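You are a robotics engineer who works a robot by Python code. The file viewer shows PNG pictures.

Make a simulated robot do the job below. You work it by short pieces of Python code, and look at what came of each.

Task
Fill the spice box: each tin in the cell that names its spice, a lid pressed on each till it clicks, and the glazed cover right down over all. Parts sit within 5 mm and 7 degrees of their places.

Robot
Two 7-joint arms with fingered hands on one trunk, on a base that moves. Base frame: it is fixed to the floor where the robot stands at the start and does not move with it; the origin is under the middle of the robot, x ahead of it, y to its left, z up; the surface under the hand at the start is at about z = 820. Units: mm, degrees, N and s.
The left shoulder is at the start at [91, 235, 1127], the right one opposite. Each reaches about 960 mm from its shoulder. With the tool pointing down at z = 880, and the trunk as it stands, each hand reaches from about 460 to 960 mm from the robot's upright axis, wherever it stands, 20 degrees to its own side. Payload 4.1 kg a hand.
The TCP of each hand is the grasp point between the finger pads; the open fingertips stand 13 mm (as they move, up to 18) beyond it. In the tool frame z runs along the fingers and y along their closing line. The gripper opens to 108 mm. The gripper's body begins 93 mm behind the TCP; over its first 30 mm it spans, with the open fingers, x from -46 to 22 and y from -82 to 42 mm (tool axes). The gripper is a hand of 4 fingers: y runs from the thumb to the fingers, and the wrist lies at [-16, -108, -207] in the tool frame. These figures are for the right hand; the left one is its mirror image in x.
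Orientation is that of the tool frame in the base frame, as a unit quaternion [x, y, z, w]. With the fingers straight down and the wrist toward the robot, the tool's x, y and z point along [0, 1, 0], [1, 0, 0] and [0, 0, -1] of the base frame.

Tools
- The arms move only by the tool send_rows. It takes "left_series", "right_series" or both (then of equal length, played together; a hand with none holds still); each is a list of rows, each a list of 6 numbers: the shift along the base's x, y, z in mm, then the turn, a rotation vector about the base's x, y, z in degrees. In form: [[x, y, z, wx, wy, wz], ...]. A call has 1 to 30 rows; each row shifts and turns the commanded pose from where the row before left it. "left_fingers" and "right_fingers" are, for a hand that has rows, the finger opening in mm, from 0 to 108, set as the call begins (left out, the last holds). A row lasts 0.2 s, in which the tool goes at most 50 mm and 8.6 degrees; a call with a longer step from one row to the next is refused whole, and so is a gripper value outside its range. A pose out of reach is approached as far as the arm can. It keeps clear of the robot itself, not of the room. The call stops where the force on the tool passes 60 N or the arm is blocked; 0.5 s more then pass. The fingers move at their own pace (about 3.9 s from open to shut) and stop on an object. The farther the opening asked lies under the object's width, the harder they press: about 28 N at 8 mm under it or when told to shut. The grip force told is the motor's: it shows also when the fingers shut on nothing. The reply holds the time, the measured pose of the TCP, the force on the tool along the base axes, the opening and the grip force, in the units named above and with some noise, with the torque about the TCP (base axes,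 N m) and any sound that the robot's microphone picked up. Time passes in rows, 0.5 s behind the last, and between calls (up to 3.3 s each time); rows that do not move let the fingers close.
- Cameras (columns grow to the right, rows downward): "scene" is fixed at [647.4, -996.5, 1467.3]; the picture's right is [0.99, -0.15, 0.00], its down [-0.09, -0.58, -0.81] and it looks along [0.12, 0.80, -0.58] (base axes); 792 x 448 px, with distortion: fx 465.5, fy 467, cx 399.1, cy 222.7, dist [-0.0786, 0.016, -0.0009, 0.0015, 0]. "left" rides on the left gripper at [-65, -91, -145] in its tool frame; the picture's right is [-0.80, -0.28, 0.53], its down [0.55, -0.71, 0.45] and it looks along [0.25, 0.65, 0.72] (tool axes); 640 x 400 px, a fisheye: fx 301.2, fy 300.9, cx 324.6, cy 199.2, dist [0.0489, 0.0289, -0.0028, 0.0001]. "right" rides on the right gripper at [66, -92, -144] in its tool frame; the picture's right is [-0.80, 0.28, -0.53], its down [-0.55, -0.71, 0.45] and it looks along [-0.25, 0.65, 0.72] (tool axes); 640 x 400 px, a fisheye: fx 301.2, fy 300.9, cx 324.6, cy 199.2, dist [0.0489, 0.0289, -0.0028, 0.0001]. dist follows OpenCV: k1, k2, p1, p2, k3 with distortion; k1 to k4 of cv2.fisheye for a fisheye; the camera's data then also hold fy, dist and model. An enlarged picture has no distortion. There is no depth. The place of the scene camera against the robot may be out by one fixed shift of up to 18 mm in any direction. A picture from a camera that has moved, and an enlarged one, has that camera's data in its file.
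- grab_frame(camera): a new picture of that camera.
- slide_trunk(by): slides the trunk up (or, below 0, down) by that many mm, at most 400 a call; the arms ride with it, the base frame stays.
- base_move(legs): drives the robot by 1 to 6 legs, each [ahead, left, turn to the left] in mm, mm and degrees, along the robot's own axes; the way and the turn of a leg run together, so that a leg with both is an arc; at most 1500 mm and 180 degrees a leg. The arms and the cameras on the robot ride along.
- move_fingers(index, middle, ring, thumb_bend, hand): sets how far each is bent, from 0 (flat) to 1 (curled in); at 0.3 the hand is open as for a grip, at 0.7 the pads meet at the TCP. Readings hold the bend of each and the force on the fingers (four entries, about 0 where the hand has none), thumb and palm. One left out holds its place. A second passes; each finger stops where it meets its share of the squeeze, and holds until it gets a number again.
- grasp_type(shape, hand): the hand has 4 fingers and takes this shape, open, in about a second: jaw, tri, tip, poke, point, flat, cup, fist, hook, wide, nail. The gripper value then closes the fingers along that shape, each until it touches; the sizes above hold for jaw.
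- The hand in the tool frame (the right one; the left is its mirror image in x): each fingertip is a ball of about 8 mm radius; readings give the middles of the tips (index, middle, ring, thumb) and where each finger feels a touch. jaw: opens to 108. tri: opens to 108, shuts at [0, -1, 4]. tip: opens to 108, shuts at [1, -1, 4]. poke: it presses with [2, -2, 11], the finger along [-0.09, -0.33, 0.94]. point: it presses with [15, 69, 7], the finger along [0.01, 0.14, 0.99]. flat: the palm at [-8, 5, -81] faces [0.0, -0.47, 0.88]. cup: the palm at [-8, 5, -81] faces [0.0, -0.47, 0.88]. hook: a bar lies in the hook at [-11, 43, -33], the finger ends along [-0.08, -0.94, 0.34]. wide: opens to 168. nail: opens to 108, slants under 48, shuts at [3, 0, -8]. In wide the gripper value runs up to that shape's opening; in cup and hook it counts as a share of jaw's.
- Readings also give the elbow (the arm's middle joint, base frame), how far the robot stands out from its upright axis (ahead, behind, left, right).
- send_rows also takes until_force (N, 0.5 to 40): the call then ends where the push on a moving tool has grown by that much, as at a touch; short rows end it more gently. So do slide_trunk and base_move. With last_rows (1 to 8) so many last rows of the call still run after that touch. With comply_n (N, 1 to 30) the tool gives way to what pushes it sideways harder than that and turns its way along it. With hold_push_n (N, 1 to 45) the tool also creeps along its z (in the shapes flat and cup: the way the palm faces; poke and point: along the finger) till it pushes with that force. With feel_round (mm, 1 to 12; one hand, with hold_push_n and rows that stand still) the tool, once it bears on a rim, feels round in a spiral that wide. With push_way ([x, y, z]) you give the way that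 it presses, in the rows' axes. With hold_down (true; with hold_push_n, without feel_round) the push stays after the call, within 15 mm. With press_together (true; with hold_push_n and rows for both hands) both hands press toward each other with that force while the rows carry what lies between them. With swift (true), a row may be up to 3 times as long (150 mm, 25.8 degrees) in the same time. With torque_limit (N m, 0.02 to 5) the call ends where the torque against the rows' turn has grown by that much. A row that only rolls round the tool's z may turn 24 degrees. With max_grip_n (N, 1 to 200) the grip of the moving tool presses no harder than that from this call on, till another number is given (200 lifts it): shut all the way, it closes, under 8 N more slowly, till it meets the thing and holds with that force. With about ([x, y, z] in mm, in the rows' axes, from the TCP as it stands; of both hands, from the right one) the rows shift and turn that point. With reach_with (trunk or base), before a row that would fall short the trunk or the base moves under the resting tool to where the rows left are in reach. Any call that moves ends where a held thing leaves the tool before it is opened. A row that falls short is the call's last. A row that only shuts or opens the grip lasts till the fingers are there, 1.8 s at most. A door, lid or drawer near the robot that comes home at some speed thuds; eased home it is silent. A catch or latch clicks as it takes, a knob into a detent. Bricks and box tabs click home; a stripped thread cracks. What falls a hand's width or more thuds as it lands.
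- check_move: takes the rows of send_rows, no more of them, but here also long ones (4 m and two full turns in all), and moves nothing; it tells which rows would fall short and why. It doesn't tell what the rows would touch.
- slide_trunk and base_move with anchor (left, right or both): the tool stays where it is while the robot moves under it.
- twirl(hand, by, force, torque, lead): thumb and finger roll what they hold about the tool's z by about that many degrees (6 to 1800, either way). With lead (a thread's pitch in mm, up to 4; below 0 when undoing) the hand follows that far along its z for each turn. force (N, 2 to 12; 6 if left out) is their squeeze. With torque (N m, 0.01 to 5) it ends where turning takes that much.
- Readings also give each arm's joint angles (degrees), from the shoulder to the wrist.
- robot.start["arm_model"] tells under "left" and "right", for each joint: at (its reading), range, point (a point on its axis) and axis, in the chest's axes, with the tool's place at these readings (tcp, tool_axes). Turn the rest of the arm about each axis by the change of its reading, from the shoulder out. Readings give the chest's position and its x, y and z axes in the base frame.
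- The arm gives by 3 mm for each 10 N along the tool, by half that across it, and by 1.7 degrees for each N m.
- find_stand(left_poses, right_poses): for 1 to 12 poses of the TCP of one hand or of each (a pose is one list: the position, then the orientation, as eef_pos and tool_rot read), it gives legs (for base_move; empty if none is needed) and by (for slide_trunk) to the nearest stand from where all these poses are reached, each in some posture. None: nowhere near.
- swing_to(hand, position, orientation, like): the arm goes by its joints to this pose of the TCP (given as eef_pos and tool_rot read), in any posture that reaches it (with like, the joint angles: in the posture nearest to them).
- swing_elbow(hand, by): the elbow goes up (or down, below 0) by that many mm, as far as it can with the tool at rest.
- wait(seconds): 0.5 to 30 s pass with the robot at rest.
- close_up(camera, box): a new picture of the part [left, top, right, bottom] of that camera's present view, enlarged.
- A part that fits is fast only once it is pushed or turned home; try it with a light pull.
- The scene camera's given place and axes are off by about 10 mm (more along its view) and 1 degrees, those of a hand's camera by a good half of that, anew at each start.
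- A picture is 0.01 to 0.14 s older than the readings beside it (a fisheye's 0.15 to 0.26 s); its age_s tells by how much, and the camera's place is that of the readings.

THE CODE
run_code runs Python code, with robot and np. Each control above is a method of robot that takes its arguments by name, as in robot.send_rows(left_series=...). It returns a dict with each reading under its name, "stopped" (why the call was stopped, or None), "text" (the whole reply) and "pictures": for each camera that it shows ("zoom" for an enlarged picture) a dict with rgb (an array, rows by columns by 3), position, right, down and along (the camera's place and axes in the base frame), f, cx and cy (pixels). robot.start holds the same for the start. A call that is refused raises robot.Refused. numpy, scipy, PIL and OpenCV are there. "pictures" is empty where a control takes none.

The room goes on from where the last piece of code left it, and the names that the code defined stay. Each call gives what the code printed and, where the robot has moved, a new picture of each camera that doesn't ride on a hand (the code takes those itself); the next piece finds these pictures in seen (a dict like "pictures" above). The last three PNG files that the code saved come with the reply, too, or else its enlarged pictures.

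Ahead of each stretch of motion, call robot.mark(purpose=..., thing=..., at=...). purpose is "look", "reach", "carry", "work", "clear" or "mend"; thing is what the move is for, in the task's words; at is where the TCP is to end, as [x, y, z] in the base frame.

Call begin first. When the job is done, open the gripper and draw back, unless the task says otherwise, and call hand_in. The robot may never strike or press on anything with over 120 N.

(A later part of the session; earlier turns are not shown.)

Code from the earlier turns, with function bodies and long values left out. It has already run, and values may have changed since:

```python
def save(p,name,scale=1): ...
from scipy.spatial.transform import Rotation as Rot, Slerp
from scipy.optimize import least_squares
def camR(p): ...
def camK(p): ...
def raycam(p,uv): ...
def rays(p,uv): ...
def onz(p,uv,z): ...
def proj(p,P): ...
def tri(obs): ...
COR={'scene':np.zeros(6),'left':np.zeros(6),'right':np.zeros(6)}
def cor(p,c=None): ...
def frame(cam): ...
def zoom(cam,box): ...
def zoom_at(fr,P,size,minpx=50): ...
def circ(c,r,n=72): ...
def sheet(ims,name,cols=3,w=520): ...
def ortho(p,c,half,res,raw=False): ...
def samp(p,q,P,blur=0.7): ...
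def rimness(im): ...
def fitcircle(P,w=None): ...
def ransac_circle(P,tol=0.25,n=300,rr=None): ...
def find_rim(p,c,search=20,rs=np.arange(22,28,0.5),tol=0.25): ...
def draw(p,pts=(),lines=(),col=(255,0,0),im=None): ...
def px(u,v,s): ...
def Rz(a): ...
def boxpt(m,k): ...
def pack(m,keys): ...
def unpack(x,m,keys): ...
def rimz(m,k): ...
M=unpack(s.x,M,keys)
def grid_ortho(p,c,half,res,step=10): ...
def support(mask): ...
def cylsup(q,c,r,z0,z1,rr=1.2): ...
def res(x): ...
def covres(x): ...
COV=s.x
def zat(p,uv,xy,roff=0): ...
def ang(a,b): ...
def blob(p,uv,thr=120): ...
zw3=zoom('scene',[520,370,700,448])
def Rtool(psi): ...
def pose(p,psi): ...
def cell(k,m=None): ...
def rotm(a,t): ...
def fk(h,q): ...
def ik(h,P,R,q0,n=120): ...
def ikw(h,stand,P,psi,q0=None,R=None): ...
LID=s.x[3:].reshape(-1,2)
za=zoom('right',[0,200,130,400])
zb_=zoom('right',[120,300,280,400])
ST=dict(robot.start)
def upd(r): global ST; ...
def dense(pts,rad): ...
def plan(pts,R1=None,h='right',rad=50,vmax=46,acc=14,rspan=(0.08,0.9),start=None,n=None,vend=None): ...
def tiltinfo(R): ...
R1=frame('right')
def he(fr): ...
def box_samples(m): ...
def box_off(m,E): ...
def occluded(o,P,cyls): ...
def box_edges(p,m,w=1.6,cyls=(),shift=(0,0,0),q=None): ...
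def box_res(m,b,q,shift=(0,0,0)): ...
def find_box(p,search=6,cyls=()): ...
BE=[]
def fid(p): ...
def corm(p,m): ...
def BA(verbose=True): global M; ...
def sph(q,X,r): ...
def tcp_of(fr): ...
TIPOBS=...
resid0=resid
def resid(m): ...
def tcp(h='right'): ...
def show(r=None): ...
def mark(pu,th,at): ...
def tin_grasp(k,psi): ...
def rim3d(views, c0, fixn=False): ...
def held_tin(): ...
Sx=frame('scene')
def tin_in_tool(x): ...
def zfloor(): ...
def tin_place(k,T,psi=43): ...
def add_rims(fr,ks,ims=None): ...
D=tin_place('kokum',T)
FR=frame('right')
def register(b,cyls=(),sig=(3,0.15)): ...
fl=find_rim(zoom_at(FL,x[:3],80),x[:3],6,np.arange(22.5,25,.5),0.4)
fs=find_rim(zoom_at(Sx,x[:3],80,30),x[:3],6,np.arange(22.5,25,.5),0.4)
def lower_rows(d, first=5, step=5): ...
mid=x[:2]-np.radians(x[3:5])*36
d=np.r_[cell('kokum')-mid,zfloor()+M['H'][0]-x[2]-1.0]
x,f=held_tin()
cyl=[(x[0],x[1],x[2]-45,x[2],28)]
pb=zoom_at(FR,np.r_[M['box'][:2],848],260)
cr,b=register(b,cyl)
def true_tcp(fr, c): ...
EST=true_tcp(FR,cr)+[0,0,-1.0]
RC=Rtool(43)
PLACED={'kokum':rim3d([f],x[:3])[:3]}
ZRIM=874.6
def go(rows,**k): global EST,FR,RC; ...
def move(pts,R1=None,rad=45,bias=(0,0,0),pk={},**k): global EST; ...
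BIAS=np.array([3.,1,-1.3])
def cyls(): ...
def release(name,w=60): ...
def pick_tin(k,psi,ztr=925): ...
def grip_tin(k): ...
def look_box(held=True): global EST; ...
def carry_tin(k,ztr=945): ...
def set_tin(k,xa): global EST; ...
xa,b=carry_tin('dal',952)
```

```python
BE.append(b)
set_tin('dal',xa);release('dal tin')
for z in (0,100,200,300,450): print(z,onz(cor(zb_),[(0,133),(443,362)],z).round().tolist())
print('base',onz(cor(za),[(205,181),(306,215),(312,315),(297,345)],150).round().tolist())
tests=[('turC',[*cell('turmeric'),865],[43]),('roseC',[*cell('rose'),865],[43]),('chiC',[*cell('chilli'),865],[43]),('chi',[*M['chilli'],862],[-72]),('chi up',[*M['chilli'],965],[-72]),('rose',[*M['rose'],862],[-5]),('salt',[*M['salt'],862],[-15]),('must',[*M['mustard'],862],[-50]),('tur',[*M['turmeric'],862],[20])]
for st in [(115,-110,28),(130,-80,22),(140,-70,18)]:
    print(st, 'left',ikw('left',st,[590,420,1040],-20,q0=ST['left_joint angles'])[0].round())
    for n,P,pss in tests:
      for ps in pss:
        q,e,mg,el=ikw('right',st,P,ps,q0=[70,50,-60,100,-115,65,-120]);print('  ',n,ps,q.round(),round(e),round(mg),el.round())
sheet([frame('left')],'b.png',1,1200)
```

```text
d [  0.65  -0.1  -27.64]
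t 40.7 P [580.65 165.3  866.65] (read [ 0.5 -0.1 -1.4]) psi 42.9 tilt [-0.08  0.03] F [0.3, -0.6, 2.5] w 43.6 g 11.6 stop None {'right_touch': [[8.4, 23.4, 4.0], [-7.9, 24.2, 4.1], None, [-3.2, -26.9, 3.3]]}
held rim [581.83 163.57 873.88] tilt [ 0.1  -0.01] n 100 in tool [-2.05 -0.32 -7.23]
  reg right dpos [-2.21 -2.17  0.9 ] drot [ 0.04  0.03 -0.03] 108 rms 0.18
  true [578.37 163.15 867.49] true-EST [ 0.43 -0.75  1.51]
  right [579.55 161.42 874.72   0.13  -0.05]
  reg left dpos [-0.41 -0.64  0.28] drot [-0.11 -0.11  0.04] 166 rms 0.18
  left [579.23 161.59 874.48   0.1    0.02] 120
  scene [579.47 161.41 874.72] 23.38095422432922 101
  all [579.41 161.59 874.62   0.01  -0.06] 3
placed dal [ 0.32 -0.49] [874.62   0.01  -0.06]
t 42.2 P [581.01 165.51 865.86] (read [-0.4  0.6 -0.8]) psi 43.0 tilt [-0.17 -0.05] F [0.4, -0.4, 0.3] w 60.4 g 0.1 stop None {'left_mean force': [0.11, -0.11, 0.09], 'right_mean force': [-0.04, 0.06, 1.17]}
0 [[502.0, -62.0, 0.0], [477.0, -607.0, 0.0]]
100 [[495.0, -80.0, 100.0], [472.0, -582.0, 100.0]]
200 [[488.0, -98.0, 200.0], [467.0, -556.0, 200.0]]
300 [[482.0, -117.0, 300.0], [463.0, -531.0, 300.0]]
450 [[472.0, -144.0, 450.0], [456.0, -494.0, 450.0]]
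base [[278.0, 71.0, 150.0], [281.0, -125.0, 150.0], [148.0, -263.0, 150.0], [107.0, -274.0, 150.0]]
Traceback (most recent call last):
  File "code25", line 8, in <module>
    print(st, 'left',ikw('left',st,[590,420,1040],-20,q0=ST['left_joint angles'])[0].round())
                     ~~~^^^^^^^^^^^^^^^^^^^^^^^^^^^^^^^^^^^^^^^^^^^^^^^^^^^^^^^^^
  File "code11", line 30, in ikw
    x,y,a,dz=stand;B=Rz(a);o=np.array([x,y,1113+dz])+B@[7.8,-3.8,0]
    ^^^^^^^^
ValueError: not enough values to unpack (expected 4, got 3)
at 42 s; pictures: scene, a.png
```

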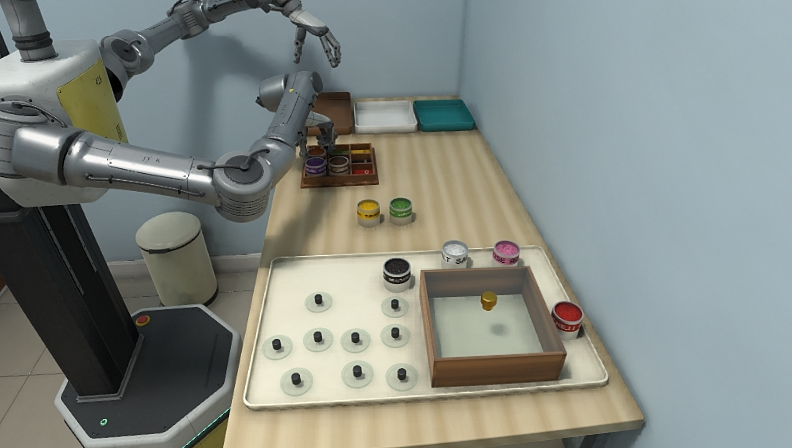

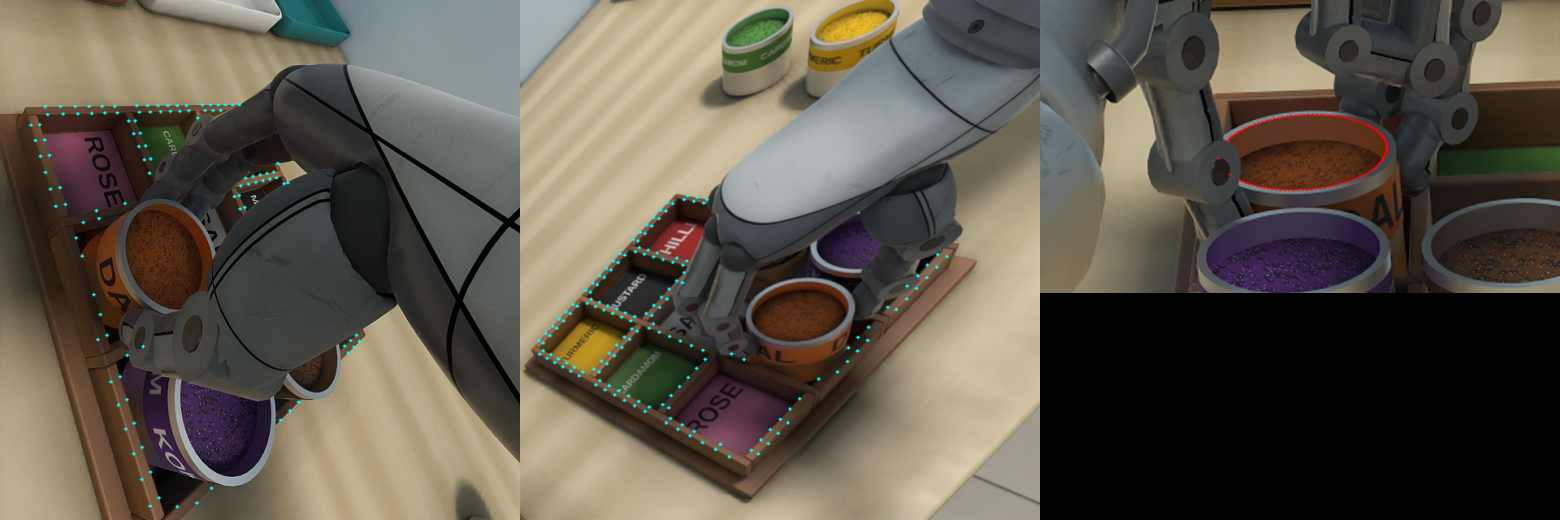

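```python
for st in [(115,-110,28,0),(125,-100,22,0),(125,-150,18,0)]:
    print(st, 'left',ikw('left',st,[590,420,1040],-20,q0=ST['left_joint angles'])[0].round())
    for n,P,pss in tests:
      for ps in pss:
        q,e,mg,el=ikw('right',st,P,ps,q0=[70,50,-60,100,-115,65,-120]);print('  ',n,ps,q.round(),round(e),round(mg),el.round())
def resid(m):
    r=[resid0(m,(1.0,0.06))]
    for p_,X,uv in TIPOBS:
        q=corm(p_,m);X=X+camR(R1)@m[fid(R1)][:3];r.append(np.cross(rays(q,uv)[0],X-q['position'])/0.8)
    return np.concatenate(r)
Mold={k:v.copy() for k,v in M.items()};CORold={k:v.copy() for k,v in COR.items()}
BA();print(resid(M)[-18:].reshape(-1,3)*0.8)
sheet([frame('left')],'b.png',1,1200)
```

```text
(115, -110, 28, 0) left [ 74.  72. -54. 106.  96. -65.   4.]
   turC 43 [  97.   36.  -96.   86. -112.   51. -112.] 0 51 [ 672. -168. 1207.]
   roseC 43 [ 103.   30.  -96.  100. -118.   61.  -90.] 0 44 [ 649. -120. 1232.]
   chiC 43 [  91.   54.  -92.  106. -119.   55. -110.] 0 38 [ 687. -289. 1203.]
   chi -72 [  74.   76.  -92.   42. -105.   75.  -92.] 0 40 [ 650. -451. 1160.]
   chi up -72 [  85.   79.  -95.   43. -105.   82.  -97.] 0 33 [ 640. -454. 1210.]
   rose -5 [  70.   86.  -83.   80. -108.   49. -126.] 0 46 [ 611. -508. 1180.]
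   salt -15 [  66.   93.  -76.  104. -121.   65.  -98.] 0 40 [ 582. -538. 1192.]
   must -50 [  74.   96.  -86.  123. -118.   90.  -55.] 0 21 [ 568. -547. 1212.]
   tur 20 [  74.   80.  -78.  129. -127.   69.  -96.] 0 15 [ 635. -473. 1180.]
(125, -100, 22, 0) left [ 67.  82. -48. 113.  97. -64.   7.]
   turC 43 [  99.   29.  -96.   83. -110.   50. -114.] 0 51 [ 661. -168. 1208.]
   roseC 43 [ 105.   23.  -96.   98. -116.   59.  -92.] 0 46 [ 637. -124. 1236.]
   chiC 43 [  94.   47.  -93.  104. -118.   53. -110.] 0 40 [ 678. -288. 1209.]
   chi -72 [  78.   68.  -94.   39. -105.   75.  -93.] 0 37 [ 648. -448. 1156.]
   chi up -72 [  88.   71.  -97.   40. -104.   82.  -98.] 0 33 [ 639. -451. 1209.]
   rose -5 [  76.   79.  -87.   78. -108.   49. -126.] 0 46 [ 610. -508. 1178.]
   salt -15 [  74.   85.  -82.  103. -121.   65.  -98.] 0 41 [ 582. -539. 1190.]
   must -50 [  82.   88.  -94.  121. -117.   89.  -55.] 0 23 [ 570. -545. 1216.]
   tur 20 [  80.   73.  -82.  127. -127.   68.  -96.] 0 17 [ 632. -472. 1184.]
(125, -150, 18, 0) left [ 55.  87. -36. 108. 101. -67.  -2.]
   turC 43 [ 100.   16.  -95.   67. -103.   48. -122.] 0 39 [ 629. -176. 1192.]
   roseC 43 [ 107.   12.  -96.   83. -111.   55.  -99.] 0 35 [ 603. -142. 1227.]
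   chiC 43 [  99.   34.  -96.   92. -113.   49. -113.] 0 51 [ 660. -287. 1215.]
   chi -72 [  82.   58.  -96.   36. -104.   77.  -90.] 0 34 [ 652. -468. 1153.]
   chi up -72 [  91.   61.  -98.   37. -103.   84.  -95.] 0 31 [ 643. -471. 1208.]
   rose -5 [  82.   68.  -90.   74. -109.   52. -121.] 0 51 [ 625. -526. 1178.]
   salt -15 [  83.   73.  -90.   99. -120.   67.  -93.] 0 44 [ 607. -551. 1195.]
   must -50 [  93.   74. -103.  116. -113.   89.  -48.] 0 26 [ 602. -544. 1232.]
   tur 20 [  89.   59.  -90.  120. -125.   68.  -92.] 0 24 [ 648. -463. 1201.]
cost 75.8586279436668 2214 5.904860019683838
c_scene [-4.4  14.73  6.22  0.39 -0.04 -0.69] +- [1.56 0.82 1.95 0.03 0.08 0.06]
c_left [ 2.51 -1.17 -8.25  0.16  0.12 -0.17] +- [1.25 1.37 1.2  0.07 0.08 0.09]
c_right [-2.08 -5.6  12.34 -0.38 -0.52 -0.47] +- [0.5  0.41 0.52 0.06 0.06 0.08]
zt [821.09] +- [0.92]
H [45.24] +- [0.61]
tray [3.92] +- [0.1]
ri [23.44] +- [0.04]
box [642.47 163.24  -1.86] +- [0.8  0.74 0.1 ]
bdim [ 93.87 102.65   6.83  26.88] +- [0.17 0.27 0.71 0.61]
turmeric [ 700.87 -106.27] +- [0.65 0.66]
cardamom [ 775.92 -108.68] +- [0.72 0.73]
salt [ 860.91 -290.22] +- [0.85 0.89]
rose [ 965.12 -303.69] +- [1.   1.02]
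mustard [ 736.93 -330.24] +- [0.74 0.8 ]
dal [ 655.26 -371.84] +- [0.72 0.79]
kokum [ 612.22 -301.42] +- [0.64 0.7 ]
cumin [ 517.95 -334.26] +- [0.65 0.7 ]
chilli [1014.09 -487.41] +- [1.18 1.24]
wt [4.73] +- [0.04]
f_left_115_17_246 [ 0.64 -1.15 -0.55  0.03  0.05  0.02] +- [0.94 1.24 0.91 0.05 0.07 0.05]
f_right_81_-58_252 [ 0.1  -1.1   0.09  0.04  0.02  0.02] +- [0.66 0.55 0.57 0.04 0.04 0.03]
f_right_105_-44_209 [-1.08 -1.42  0.33  0.01 -0.06 -0.02] +- [0.53 0.53 0.45 0.04 0.04 0.03]
f_left_96_78_238 [-0.45  0.94  0.42 -0.03 -0.04 -0.02] +- [0.91 1.22 0.89 0.05 0.07 0.05]
f_right_107_-44_202 [ 0.94  0.35  0.03 -0.02  0.   -0.01] +- [0.58 0.54 0.47 0.05 0.05 0.05]
f_right_88_-50_202 [-0.47  0.48  0.32 -0.02 -0.01 -0.  ] +- [0.59 0.62 0.72 0.06 0.06 0.06]
f_right_115_-58_202 [-1.09  0.34 -0.55 -0.02 -0.01 -0.02] +- [0.59 0.59 0.59 0.05 0.05 0.05]
f_right_93_17_208 [-0.7   0.05 -0.91  0.   -0.02 -0.01] +- [0.61 0.53 0.59 0.05 0.06 0.05]
f_right_93_18_202 [ 1.35  0.5  -0.13  0.01  0.03  0.01] +- [0.63 0.53 0.56 0.05 0.06 0.05]
f_right_106_18_208 [ 0.41  0.61 -0.75 -0.01  0.03  0.04] +- [0.6  0.55 0.54 0.05 0.06 0.06]
f_right_94_30_208 [-0.4  -0.37  0.48  0.01  0.   -0.01] +- [0.64 0.59 0.59 0.06 0.05 0.05]
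[[-0.13  0.52 -0.39]
 [ 0.09  0.59 -0.34]
 [-0.6  -0.24  0.03]
 [ 0.31 -0.41 -0.56]
 [ 0.36 -0.01 -0.01]
 [-0.25 -0.55 -0.72]]
at 42 s; pictures: b.png
```

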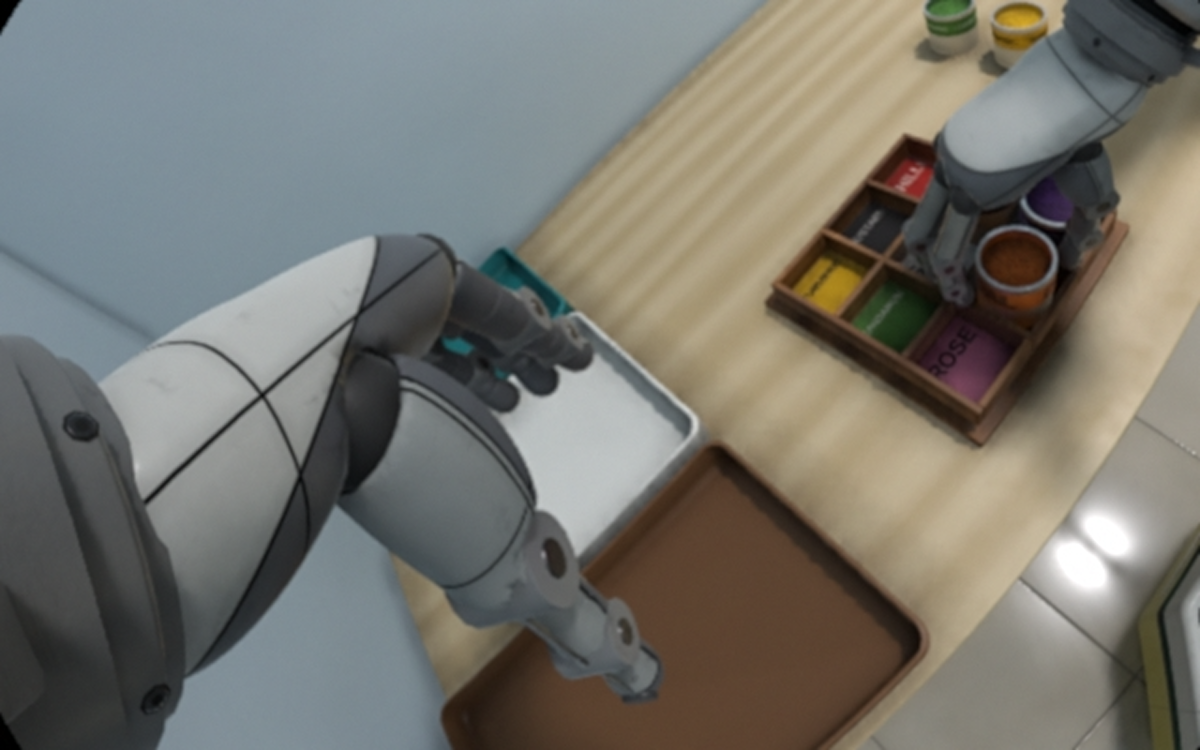

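```python
dG=np.r_[cell('dal')-cell('dal',Mold),M['zt'][0]+M['H'][0]-Mold['zt'][0]-Mold['H'][0]];print(dG)
EST=EST+dG;ZRIM+=dG[2]
for k in PLACED: PLACED[k]=np.r_[PLACED[k][:2]+cell(k)-cell(k,Mold),ZRIM]
ZT=M['zt'][0];ZTR=ZT+M['tray'][0]
s=least_squares(res,np.r_[7,ZTR+7,ZTR+21,np.ravel(LID)],x_scale='jac');s=least_squares(res,s.x,loss='soft_l1');LID=s.x[3:].reshape(-1,2);KDIM=s.x[:3];print(KDIM,ZTR,np.std(s.fun));print(LID)
s=least_squares(covres,COV);COV=s.x;print(COV);print('edge',onz(cor(zw3),[(383,0),(540,270)],ZT))
BIAS=np.array([1.5,0,-0.6])
mark('clear','dal tin',[*EST[:2],935]);move([[*EST[:2],935]],right_fingers=64)
G=tin_grasp('chilli',-72);mark('reach','chilli tin',G)
r=upd(robot.base_move(legs=[[105,-145,20]],anchor='both'));FR=frame('right');show(r);print(r['robot x, y, heading'],r['left_eef_pos'],r['right_joint angles'],r['left_joint angles'],r['chest position'])
pb=zoom_at(FR,np.r_[M['box'][:2],848],260);b=find_box(pb,10,cyls());print(b['shift']);cr,b=register(b,cyls(),sig=(8,0.6));print(true_tcp(FR,cr),EST)
sheet([draw(pb,b['uv'],col=(0,255,255)),frame('left')],'a.png',2,700)
```

```text
[ 2.28  3.14 -0.39]
[  6.84 831.72 844.95] 825.0136210023926 2.879438395563407
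[[ 584.66 -367.7 ]
 [ 724.24 -398.  ]
 [ 514.8  -466.67]
 [ 583.89 -458.28]
 [ 647.21 -467.8 ]
 [ 715.97 -465.57]
 [ 549.98 -539.36]
 [ 645.81 -536.89]
 [ 715.04 -551.11]]
[ 868.41 -479.37   -4.43  101.61   65.62   95.85]
edge [[1073.5  -553.57  821.09]
 [1068.72 -671.44  821.09]]
t 43.9 P [580.8  166.09 932.99] (read [ 0.6 -0.6 -0.8]) psi 42.9 tilt [-0.26 -0.01] F [-0.1, 0.8, 0.4] w 63.2 g 0.1 stop None {}
t 48.0 P [577.43 171.84 934.02] (read [-0.1 -1.4  0.3]) psi 43.4 tilt [-0.08 -0.1 ] F [0.2, -1.1, 0.0] w 63.2 g 0.0 stop None {}
[126.5, -122.2, 20.3] [583.9, 426.0, 1041.0] [75.8, 21.7, -51.7, 105.6, -132.0, 96.2, -118.4] [50.0, 76.6, -22.6, 111.4, 93.1, -76.9, 5.0] [130.5, -117.0, 1113.3]
[-0.81  0.12  0.09]
  reg right dpos [ 0.67 -1.25 -0.53] drot [ 0.3  -0.07 -0.01] 144 rms 0.21
[578.27 171.26 933.66] [580.51 166.46 935.  ]
at 48 s; pictures: scene, a.png
```

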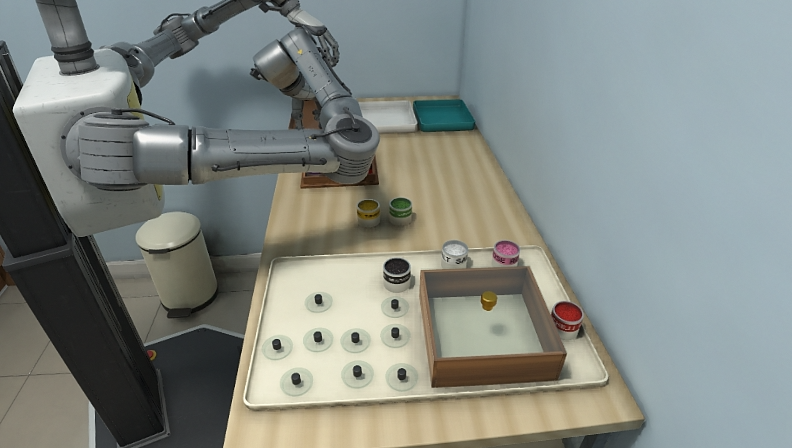

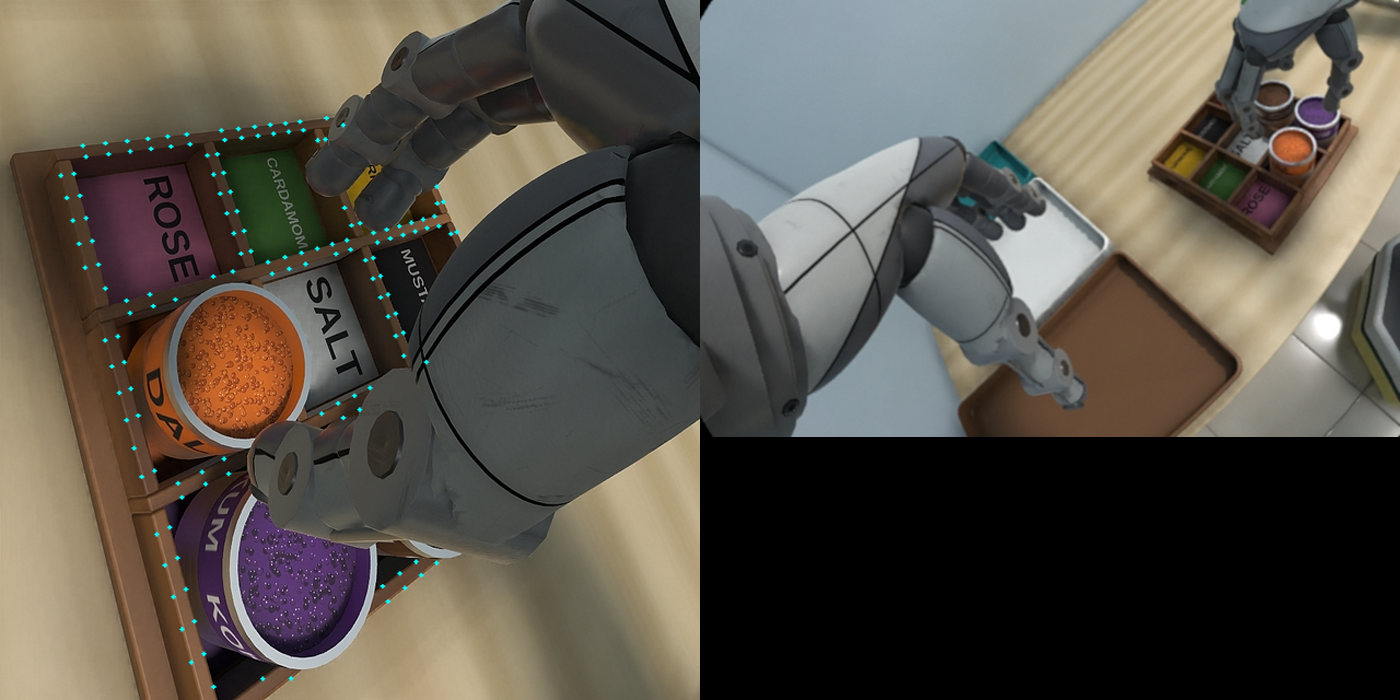

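```python
EST=true_tcp(FR,cr);RC=Rtool(43.35)
move([[*G[:2],950],[*G[:2],915]],Rtool(-72),rad=[30],bias=-BIAS,right_fingers=61,pk=dict(rspan=(0.0,0.9)))
print(ST['right_joint angles'],EST)
c=np.r_[M['chilli'],rimz(M,'chilli')];p=zoom_at(FR,c,90);f=find_rim(p,c,8,np.arange(22.5,25,.5));print(f['c']-c,f['r'],f['n'],rim3d([f],c)-c)
sheet([FR,zoom_at(Sx,c+[0,0,60],220)],'a.png',1,1100)
```

```text
t 53.9 P [1013.53 -487.41  915.32] (read [-0.9 -0.8  0.1]) psi -71.9 tilt [-0.06  0.22] F [-0.9, 0.4, -0.1] w 60.8 g 0.0 stop None {}
[72.5, 66.1, -61.9, 42.5, -128.2, 89.1, -97.4] [1016.03 -486.89  915.  ]
Traceback (most recent call last):
  File "code28", line 5, in <module>
    c=np.r_[M['chilli'],rimz(M,'chilli')];p=zoom_at(FR,c,90);f=find_rim(p,c,8,np.arange(22.5,25,.5));print(f['c']-c,f['r'],f['n'],rim3d([f],c)-c)
                                                                                                                                  ~~~~~~~~~~~~^~
ValueError: operands could not be broadcast together with shapes (5,) (3,)
at 54 s; pictures: scene, 195_zoom.png
```

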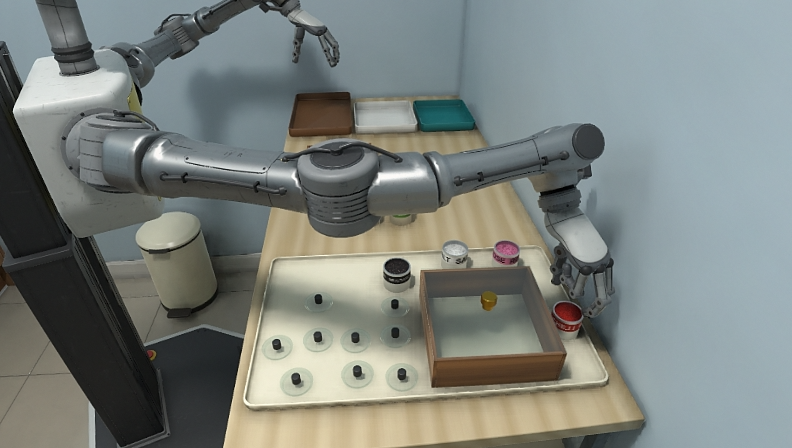

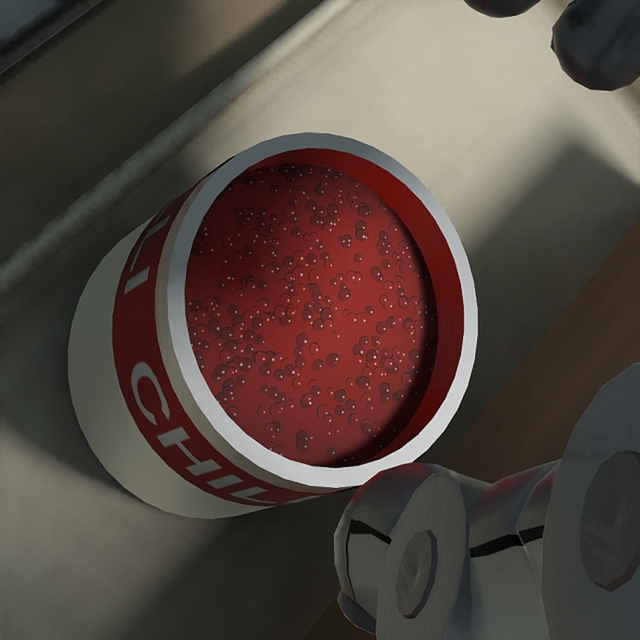

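```python
def rimness(im):
    im=im.astype(np.float32);s=im.sum(-1)+1
    br=(im[...,2]-im[...,0])/s; gm=(im[...,1]-(im[...,0]+im[...,2])/2)/s
    return np.exp(-((br-0.033)/0.042)**2)*np.exp(-((gm-0.005)/0.02)**2)*np.clip((s-130)/130,0,1)
f=find_rim(p,c,8,np.arange(22.5,25,.5));print(f['c']-c,f['r'],f['n'],rim3d([f],c),c)
sheet([FR,zoom_at(Sx,c+[0,0,60],220)],'a.png',1,1100)
```

```text
[-0.76  0.91  0.  ] 23.28118512032689 120 [1013.09 -487.12  869.1     0.07   -0.11] [1014.09 -487.41  870.25]
at 54 s; pictures: a.png
```

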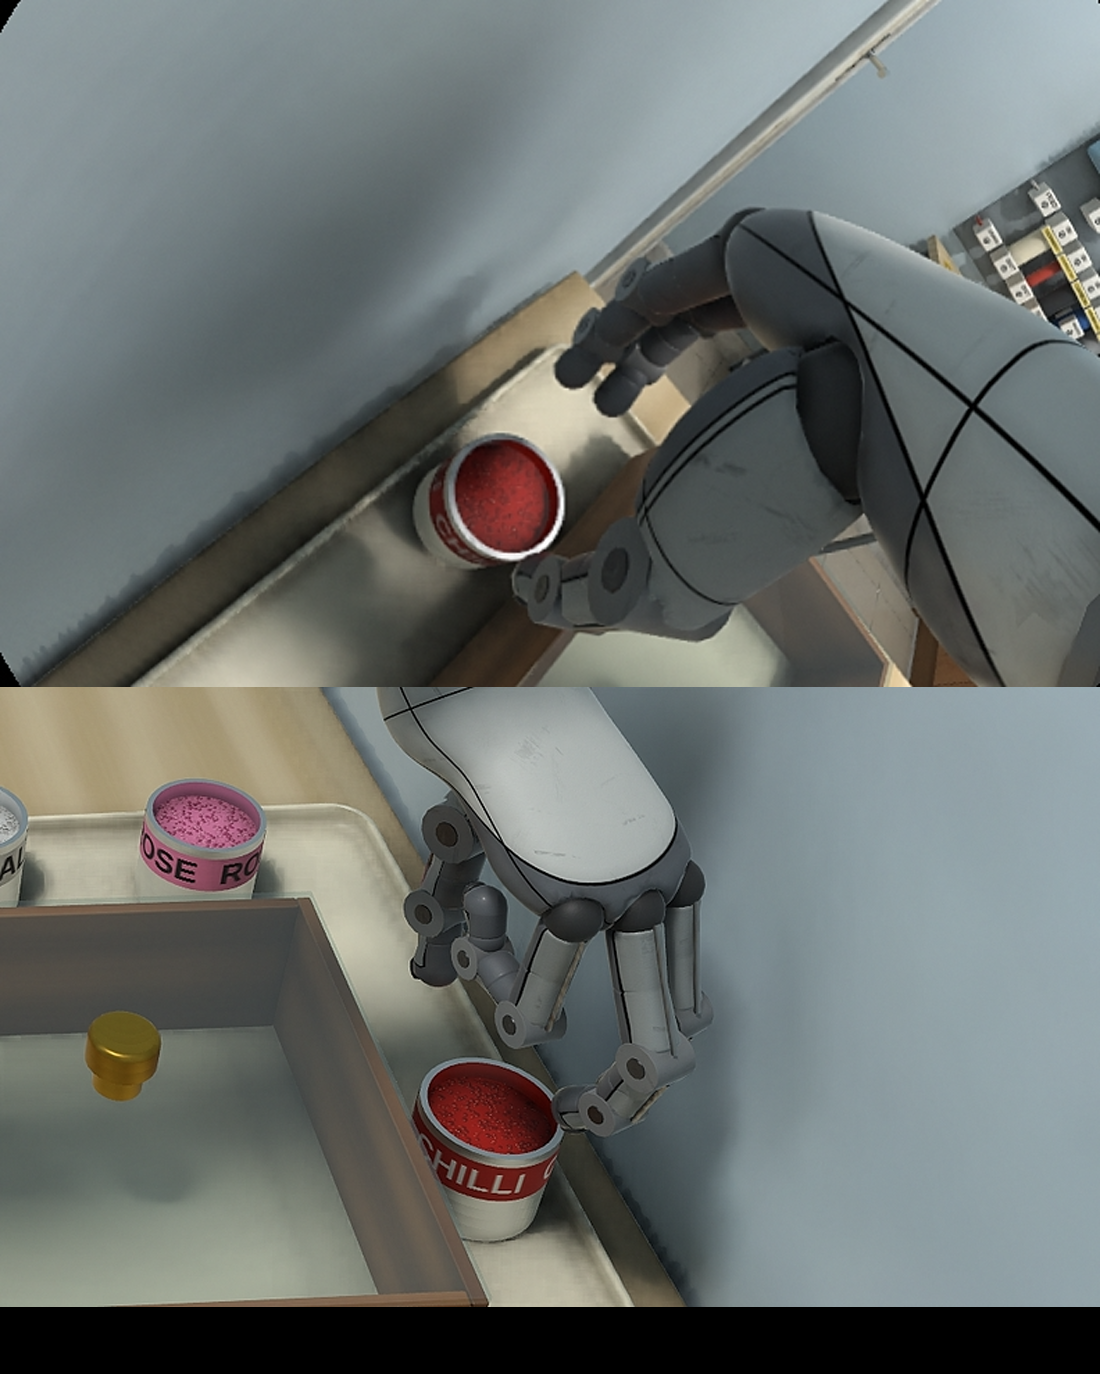

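```python
EST=tcp()[0]+c-rim3d([f],c)[:3];print(EST)
move([G+[0,0,30],G],Rtool(-72),rad=20,pk=dict(acc=8))
assert np.linalg.norm(ST['right_force'])<3
grip_tin('chilli')
def carry_tin(k,ztr=952,r0=35):
    x,f=held_tin();T=tin_in_tool(x);D=np.r_[cell(k),ZRIM]-Rtool(43).apply(T)
    mark('carry',k+' tin',D)
    move([[*EST[:2],ztr],[*D[:2],min(ztr,955)],D+[0,0,27]],Rtool(43),rad=[r0,30],bias=BIAS,pk=dict(rspan=(0.1,0.9)))
    print(ST['right_joint angles'])
    xa,b=look_box();print('cell',cell(k));return xa,b
BIAS=np.array([0.3,-0.5,0.3])
xa,b=carry_tin('chilli',965,30)
```

```text
[1014.53 -487.71  916.47]
t 55.6 P [1015.64 -487.12  862.04] (read [-1.9 -0.6  0.2]) psi -71.9 tilt [-0.02  0.25] F [0.9, 0.4, 0.2] w 60.8 g 0.0 stop None {}
t 56.9 P [1015.73 -487.07  861.89] (read [-2.  -0.5  0. ]) psi -71.9 tilt [-0.03  0.23] F [-0.4, 0.4, -0.2] w 43.9 g 12.3 stop None {'left_mean force': [0.25, 0.0, 0.19], 'right_mean force': [-0.12, 0.02, -0.12], 'right_touch': [[7.4, 24.3, 4.4], [-7.4, 25.4, 5.1], None, [-1.5, -25.6, 2.6]]}
held rim [1013.33 -487.85  870.03] tilt [-0.34 -0.15] n 94 in tool [-2.52 -0.04 -8.15]
t 63.5 P [698.21 102.16 892.88] (read [-1.1 -1.3 -0.8]) psi 43.1 tilt [-0.2  -0.11] F [0.1, -0.2, -0.8] w 42.6 g 12.2 stop None {'right_touch': [[6.8, 23.3, 3.8], [-7.7, 25.4, 5.5], None, [-2.0, -26.0, 1.6]]}
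[77.2, 40.5, -64.1, 100.5, -123.0, 72.8, -125.6]
held rim [700.11 100.31 900.16] tilt [0.22 0.08] n 94 in tool [-2.64  0.1  -7.29]
  reg right dpos [-0.5   0.68  0.5 ] drot [-0.   -0.08 -0.07] 183 rms 0.23
  true [697.92 102.71 893.53] true-EST [-1.98  0.67  0.47]
  right [699.81 100.85 900.82   0.13   0.08]
  reg left dpos [-0.51  1.49  1.24] drot [-0.03 -0.04  0.02] 192 rms 0.20
  left [699.86 100.75 900.77   0.4    0.12] 120
scene a must be a positive integer unless no samples are taken
  all [699.77 100.86 900.88   0.31   0.05] 2
cell [701.58 100.16]
at 64 s; pictures: scene, a.png
```

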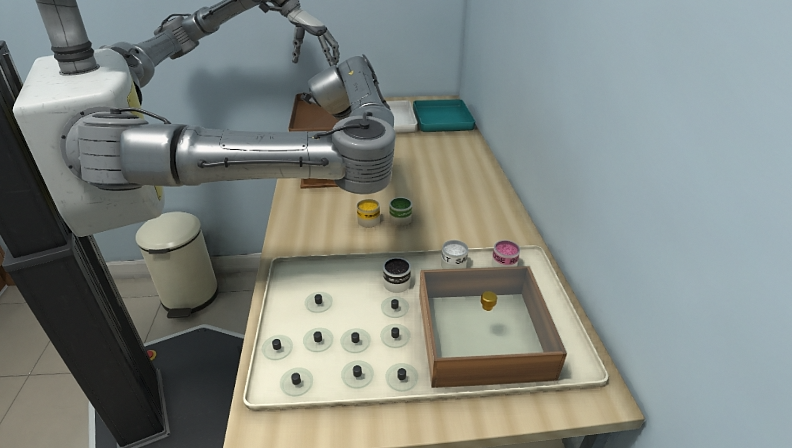

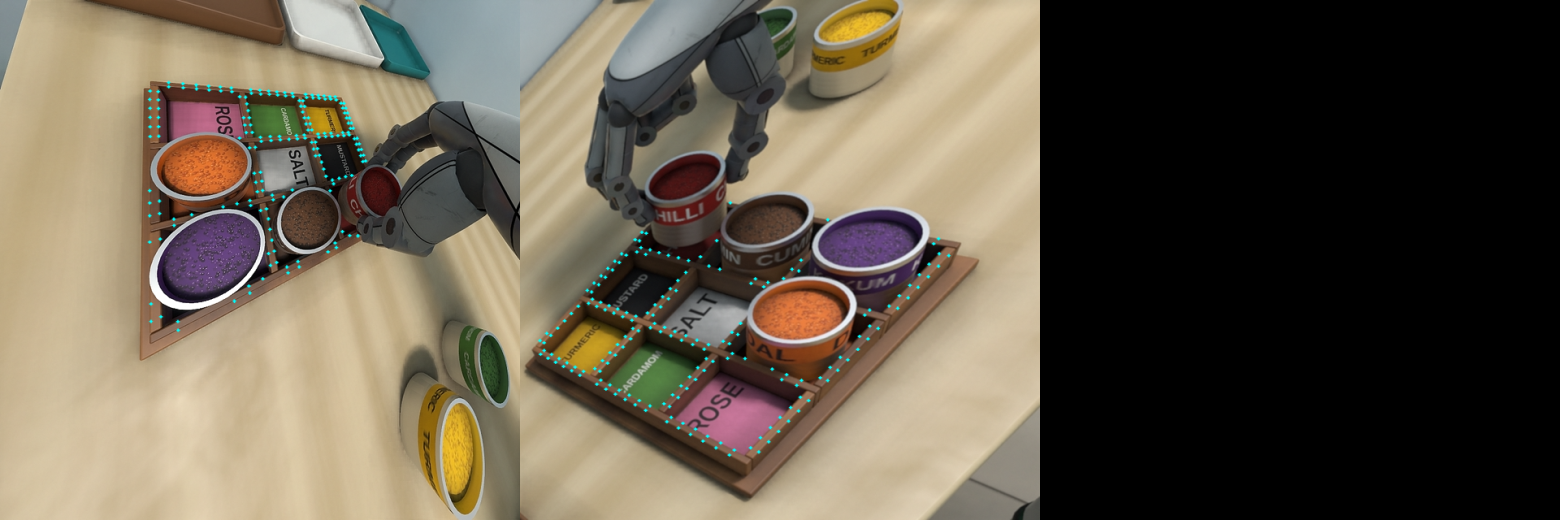

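```python
BIAS=np.array([1.5,-0.5,0.])
set_tin('chilli',xa);release('chilli tin');pick_tin('salt',10)
xa,b=carry_tin('salt')
```

```text
d [  2.01  -0.66 -28.28]
t 65.8 P [701.62 101.62 866.13] (read [-1.  -0.2 -0.7]) psi 43.0 tilt [-0.17 -0.18] F [-0.1, -1.4, 0.8] w 42.6 g 12.1 stop None {'right_touch': [[8.1, 22.9, 5.3], [-8.6, 24.0, 3.5], None, [-2.2, -26.6, 2.2]]}
held rim [703.3   99.81 873.81] tilt [-0.03  0.06] n 96 in tool [-2.48 -0.04 -7.68]
  reg right dpos [-0.22  0.07  0.27] drot [ 0.03 -0.09 -0.1 ] 158 rms 0.24
  true [701.62 101.57 866.57] true-EST [ 1.73 -0.48  1.25]
  right [703.29  99.75 874.25  -0.12   0.03]
  reg left dpos [-0.64  1.03  1.45] drot [-0.   -0.07  0.02] 179 rms 0.19
  left [703.27  99.76 873.93   0.09   0.04] 120
scene Cannot take a larger sample than population when replace is False
  all [703.33  99.81 874.01  -0.11  -0.08] 2
placed chilli [ 1.75 -0.35] [874.01  -0.11  -0.08]
t 67.3 P [701.54 101.72 865.48] (read [-0.  -0.3 -1.4]) psi 43.0 tilt [-0.24 -0.23] F [-0.8, -0.1, 0.0] w 61.1 g 0.2 stop None {'left_mean force': [0.11, 0.29, -0.02], 'right_mean force': [0.15, 0.22, 0.61]}
t 71.5 P [ 859.68 -289.65  863.39] (read [-1.5  0.1 -1. ]) psi 10.1 tilt [-0.14  0.08] F [0.6, -0.7, 0.1] w 69.1 g 0.1 stop None {}
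t 73.0 P [ 857.37 -287.4   863.52] (read [ 0.5 -0.4 -2. ]) psi 10.1 tilt [-0.24  0.06] F [-0.2, 0.4, -0.7] w 43.7 g 12.2 stop None {'left_mean force': [0.22, 0.35, 0.13], 'right_mean force': [0.24, -0.2, -0.17], 'right_touch': [[6.8, 24.7, 4.1], [-7.8, 24.7, 4.8], None, [-2.4, -26.2, 2.0]]}
held rim [ 858.62 -289.56  870.5 ] tilt [ 0.11 -0.1 ] n 90 in tool [-2.33  0.83 -6.99]
t 78.4 P [639.88 163.64 895.17] (read [-0.9  0.1 -2.6]) psi 42.9 tilt [ 0.09 -0.01] F [0.0, -0.8, -0.2] w 44.2 g 11.8 stop None {'right_touch': [[7.2, 23.8, 4.4], [-7.8, 24.9, 4.4], None, [-2.0, -26.1, 2.4]]}
[81.3, 30.1, -66.0, 99.2, -126.4, 78.0, -116.9]
held rim [641.46 161.95 902.3 ] tilt [ 0.18 -0.34] n 89 in tool [-2.31  0.01 -7.13]
  reg right dpos [-0.02  1.84 -0.64] drot [-0.02  0.03 -0.05] 137 rms 0.24
  true [639.8  165.34 894.48] true-EST [-0.47  0.96  0.26]
  right [641.38 163.65 901.61   0.21  -0.32]
  reg left dpos [-0.6   1.66  1.  ] drot [-0.06 -0.06  0.01] 146 rms 0.18
  left [641.77 162.19 892.56   0.56  -0.76] 92
  scene [680.89 146.51 901.61] 19.454063484765687 36
  all [641.96 165.13 896.99  -2.44  -2.78] 2
cell [642.47 163.24]
at 78 s; pictures: scene, a.png
```

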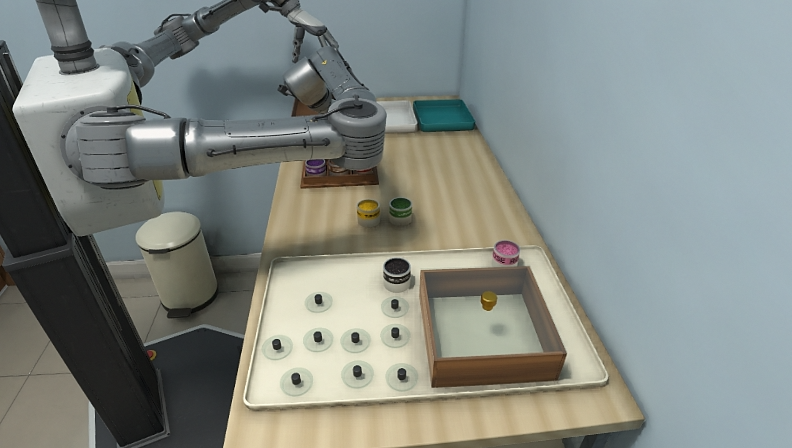

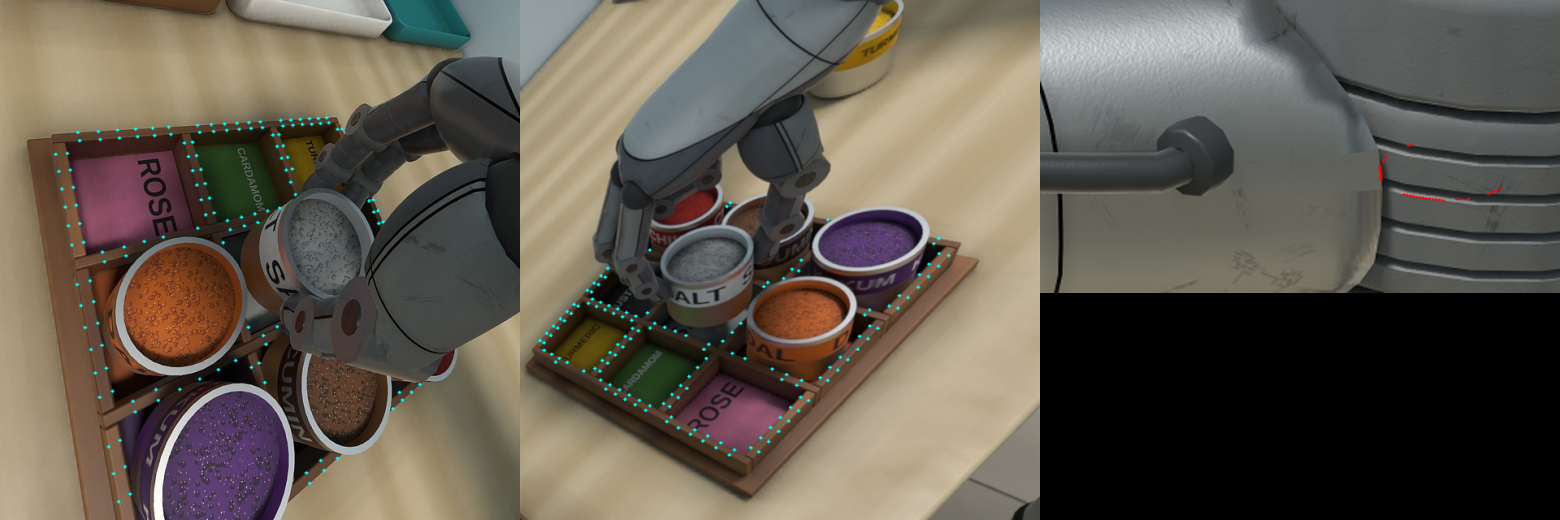

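```python
def look_box():
    global EST,FR
    FR=frame('right');cy=cyls()
    x,f=held_tin();cy=cy+[(x[0],x[1],x[2]-45,x[2],28)]
    pb=zoom_at(FR,np.r_[M['box'][:2],848],250);b=find_box(pb,4,cy);cr,b=register(b,cy)
    t=true_tcp(FR,cr);print('  true',t,'true-EST',t-EST)
    ims=[draw(pb,b['uv'],col=(0,255,255)),draw(f['p'],f['uv'],col=(0,255,255))]
    f['q']=cor(f['p'],cr);xr=rim3d([f],x[:3]);print('  right',xr)
    FL=frame('left');pl=zoom_at(FL,np.r_[M['box'][:2],848],280);bl=find_box(pl,4,cy);cl,bl=register(bl,cy);ims.append(draw(pl,bl['uv'],col=(0,255,255)))
    V=[f]
    try:
        fl=find_rim(zoom_at(FL,xr[:3],80),xr[:3],3,np.arange(23,24.1,.5),0.4);fl['q']=cor(fl['p'],cl);xl=rim3d([fl],xr[:3]);print('  left',xl,fl['n'])
        if fl['n']>55 and np.linalg.norm(xl[:3]-xr[:3])<2: V.append(fl)
    except Exception as e: print('left',e)
    xa=rim3d(V,xr[:3]);print('  all',xa,len(V))
    sheet(ims,'a.png',3,520)
    EST=t+(xa[:3]-xr[:3]);return xa,b
EST=np.array([639.8,165.34,894.48])
xa,b=look_box();show()
```

```text
held rim [641.34 161.94 902.47] tilt [ 0.27 -0.23] n 93 in tool [-2.25 -0.08 -7.29]
  reg right dpos [ 0.    1.77 -0.6 ] drot [-0.01  0.03 -0.03] 138 rms 0.24
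  true [639.82 165.33 894.51] true-EST [ 0.02 -0.01  0.03]
  right [641.28 163.63 901.81   0.3   -0.23]
  reg left dpos [-0.62  1.71  0.97] drot [-0.07 -0.06  0.02] 152 rms 0.19
  left [640.92 163.48 901.94   0.41  -0.22] 109
  all [640.9  163.63 902.16   0.51  -0.27] 2
t 78.4 P [639.88 163.64 895.17] (read [-0.9  0.1 -2.6]) psi 42.9 tilt [ 0.09 -0.01] F [0.0, -0.8, -0.2] w 44.2 g 11.8 stop None {}
at 78 s; pictures: a.png
```

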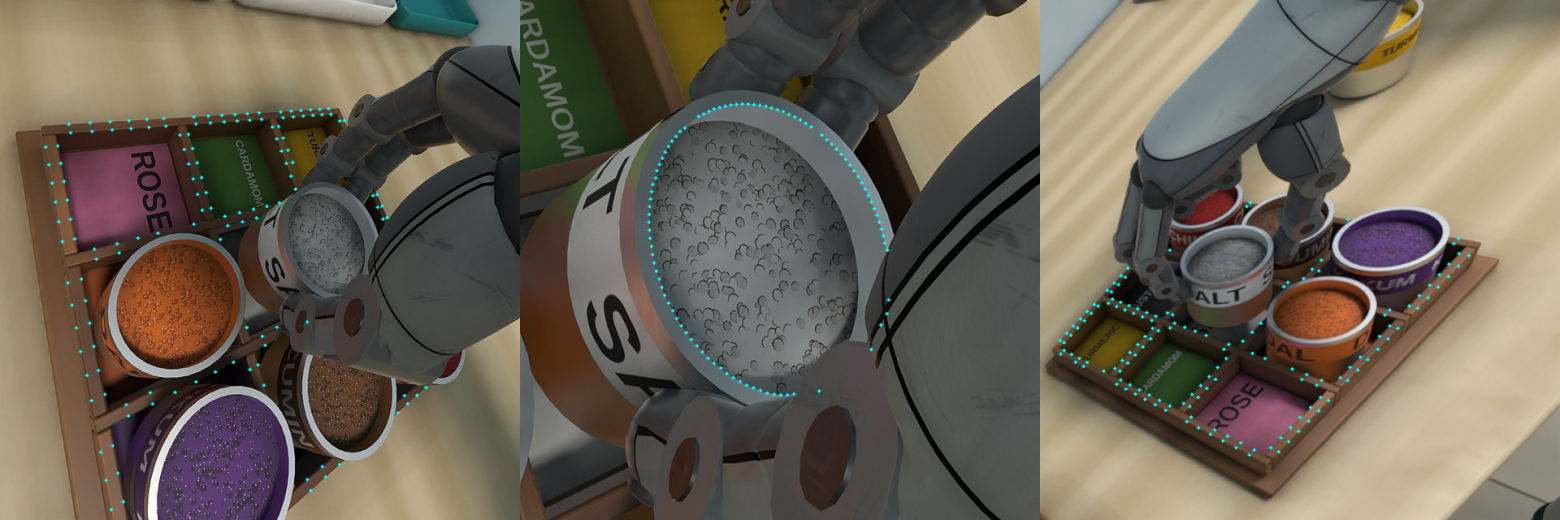

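```python
upd(robot.wait(seconds=0.5));xa,b=look_box();show()
set_tin('salt',xa)
```

```text
held rim [641.5  161.94 902.31] tilt [ 0.21 -0.3 ] n 92 in tool [-2.29 -0.01 -7.16]
  reg right dpos [-0.12  1.44 -0.74] drot [-0.04  0.   -0.07] 134 rms 0.24
  true [639.84 164.84 894.41] true-EST [ 0.4  -0.49 -0.45]
  right [641.39 163.16 901.57   0.21  -0.25]
  reg left dpos [-0.61  1.44  1.04] drot [-0.05 -0.06  0.02] 150 rms 0.19
  left [640.76 163.54 902.13   0.45  -0.37] 109
  all [641.11 163.2  901.75   0.37  -0.35] 2
t 78.9 P [639.96 163.62 895.15] (read [-1.   0.2 -2.6]) psi 42.9 tilt [ 0.08 -0.02] F [0.6, -0.3, -0.6] w 44.2 g 12.5 stop None {}
d [  1.59  -0.19 -29.14]
t 81.2 P [640.2  164.88 866.33] (read [ 0.5 -0.3 -1. ]) psi 43.0 tilt [ 0.02 -0.07] F [-0.5, 0.1, 2.7] w 44.2 g 11.7 stop None {'right_touch': [[7.0, 23.2, 4.2], [-8.0, 23.7, 4.4], None, [-2.0, -25.6, 1.7]]}
held rim [641.55 163.18 873.77] tilt [-0.1   0.09] n 91 in tool [-2.17 -0.18 -7.44]
  reg right dpos [ 0.49 -0.26  0.32] drot [-0.   -0.07 -0.08] 119 rms 0.22
  true [640.88 164.48 866.78] true-EST [-0.27 -0.22  1.34]
  right [642.22 162.78 874.22  -0.18   0.09]
  reg left dpos [-0.32  1.36  1.51] drot [-0.03 -0.02 -0.01] 146 rms 0.20
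  left [641.84 162.84 874.24  -0.05   0.02] 110
  all [641.95 162.85 874.33  -0.07  -0.06] 2
placed salt [-0.52 -0.39] [874.33  -0.07  -0.06]
at 81 s; pictures: scene, a.png
```

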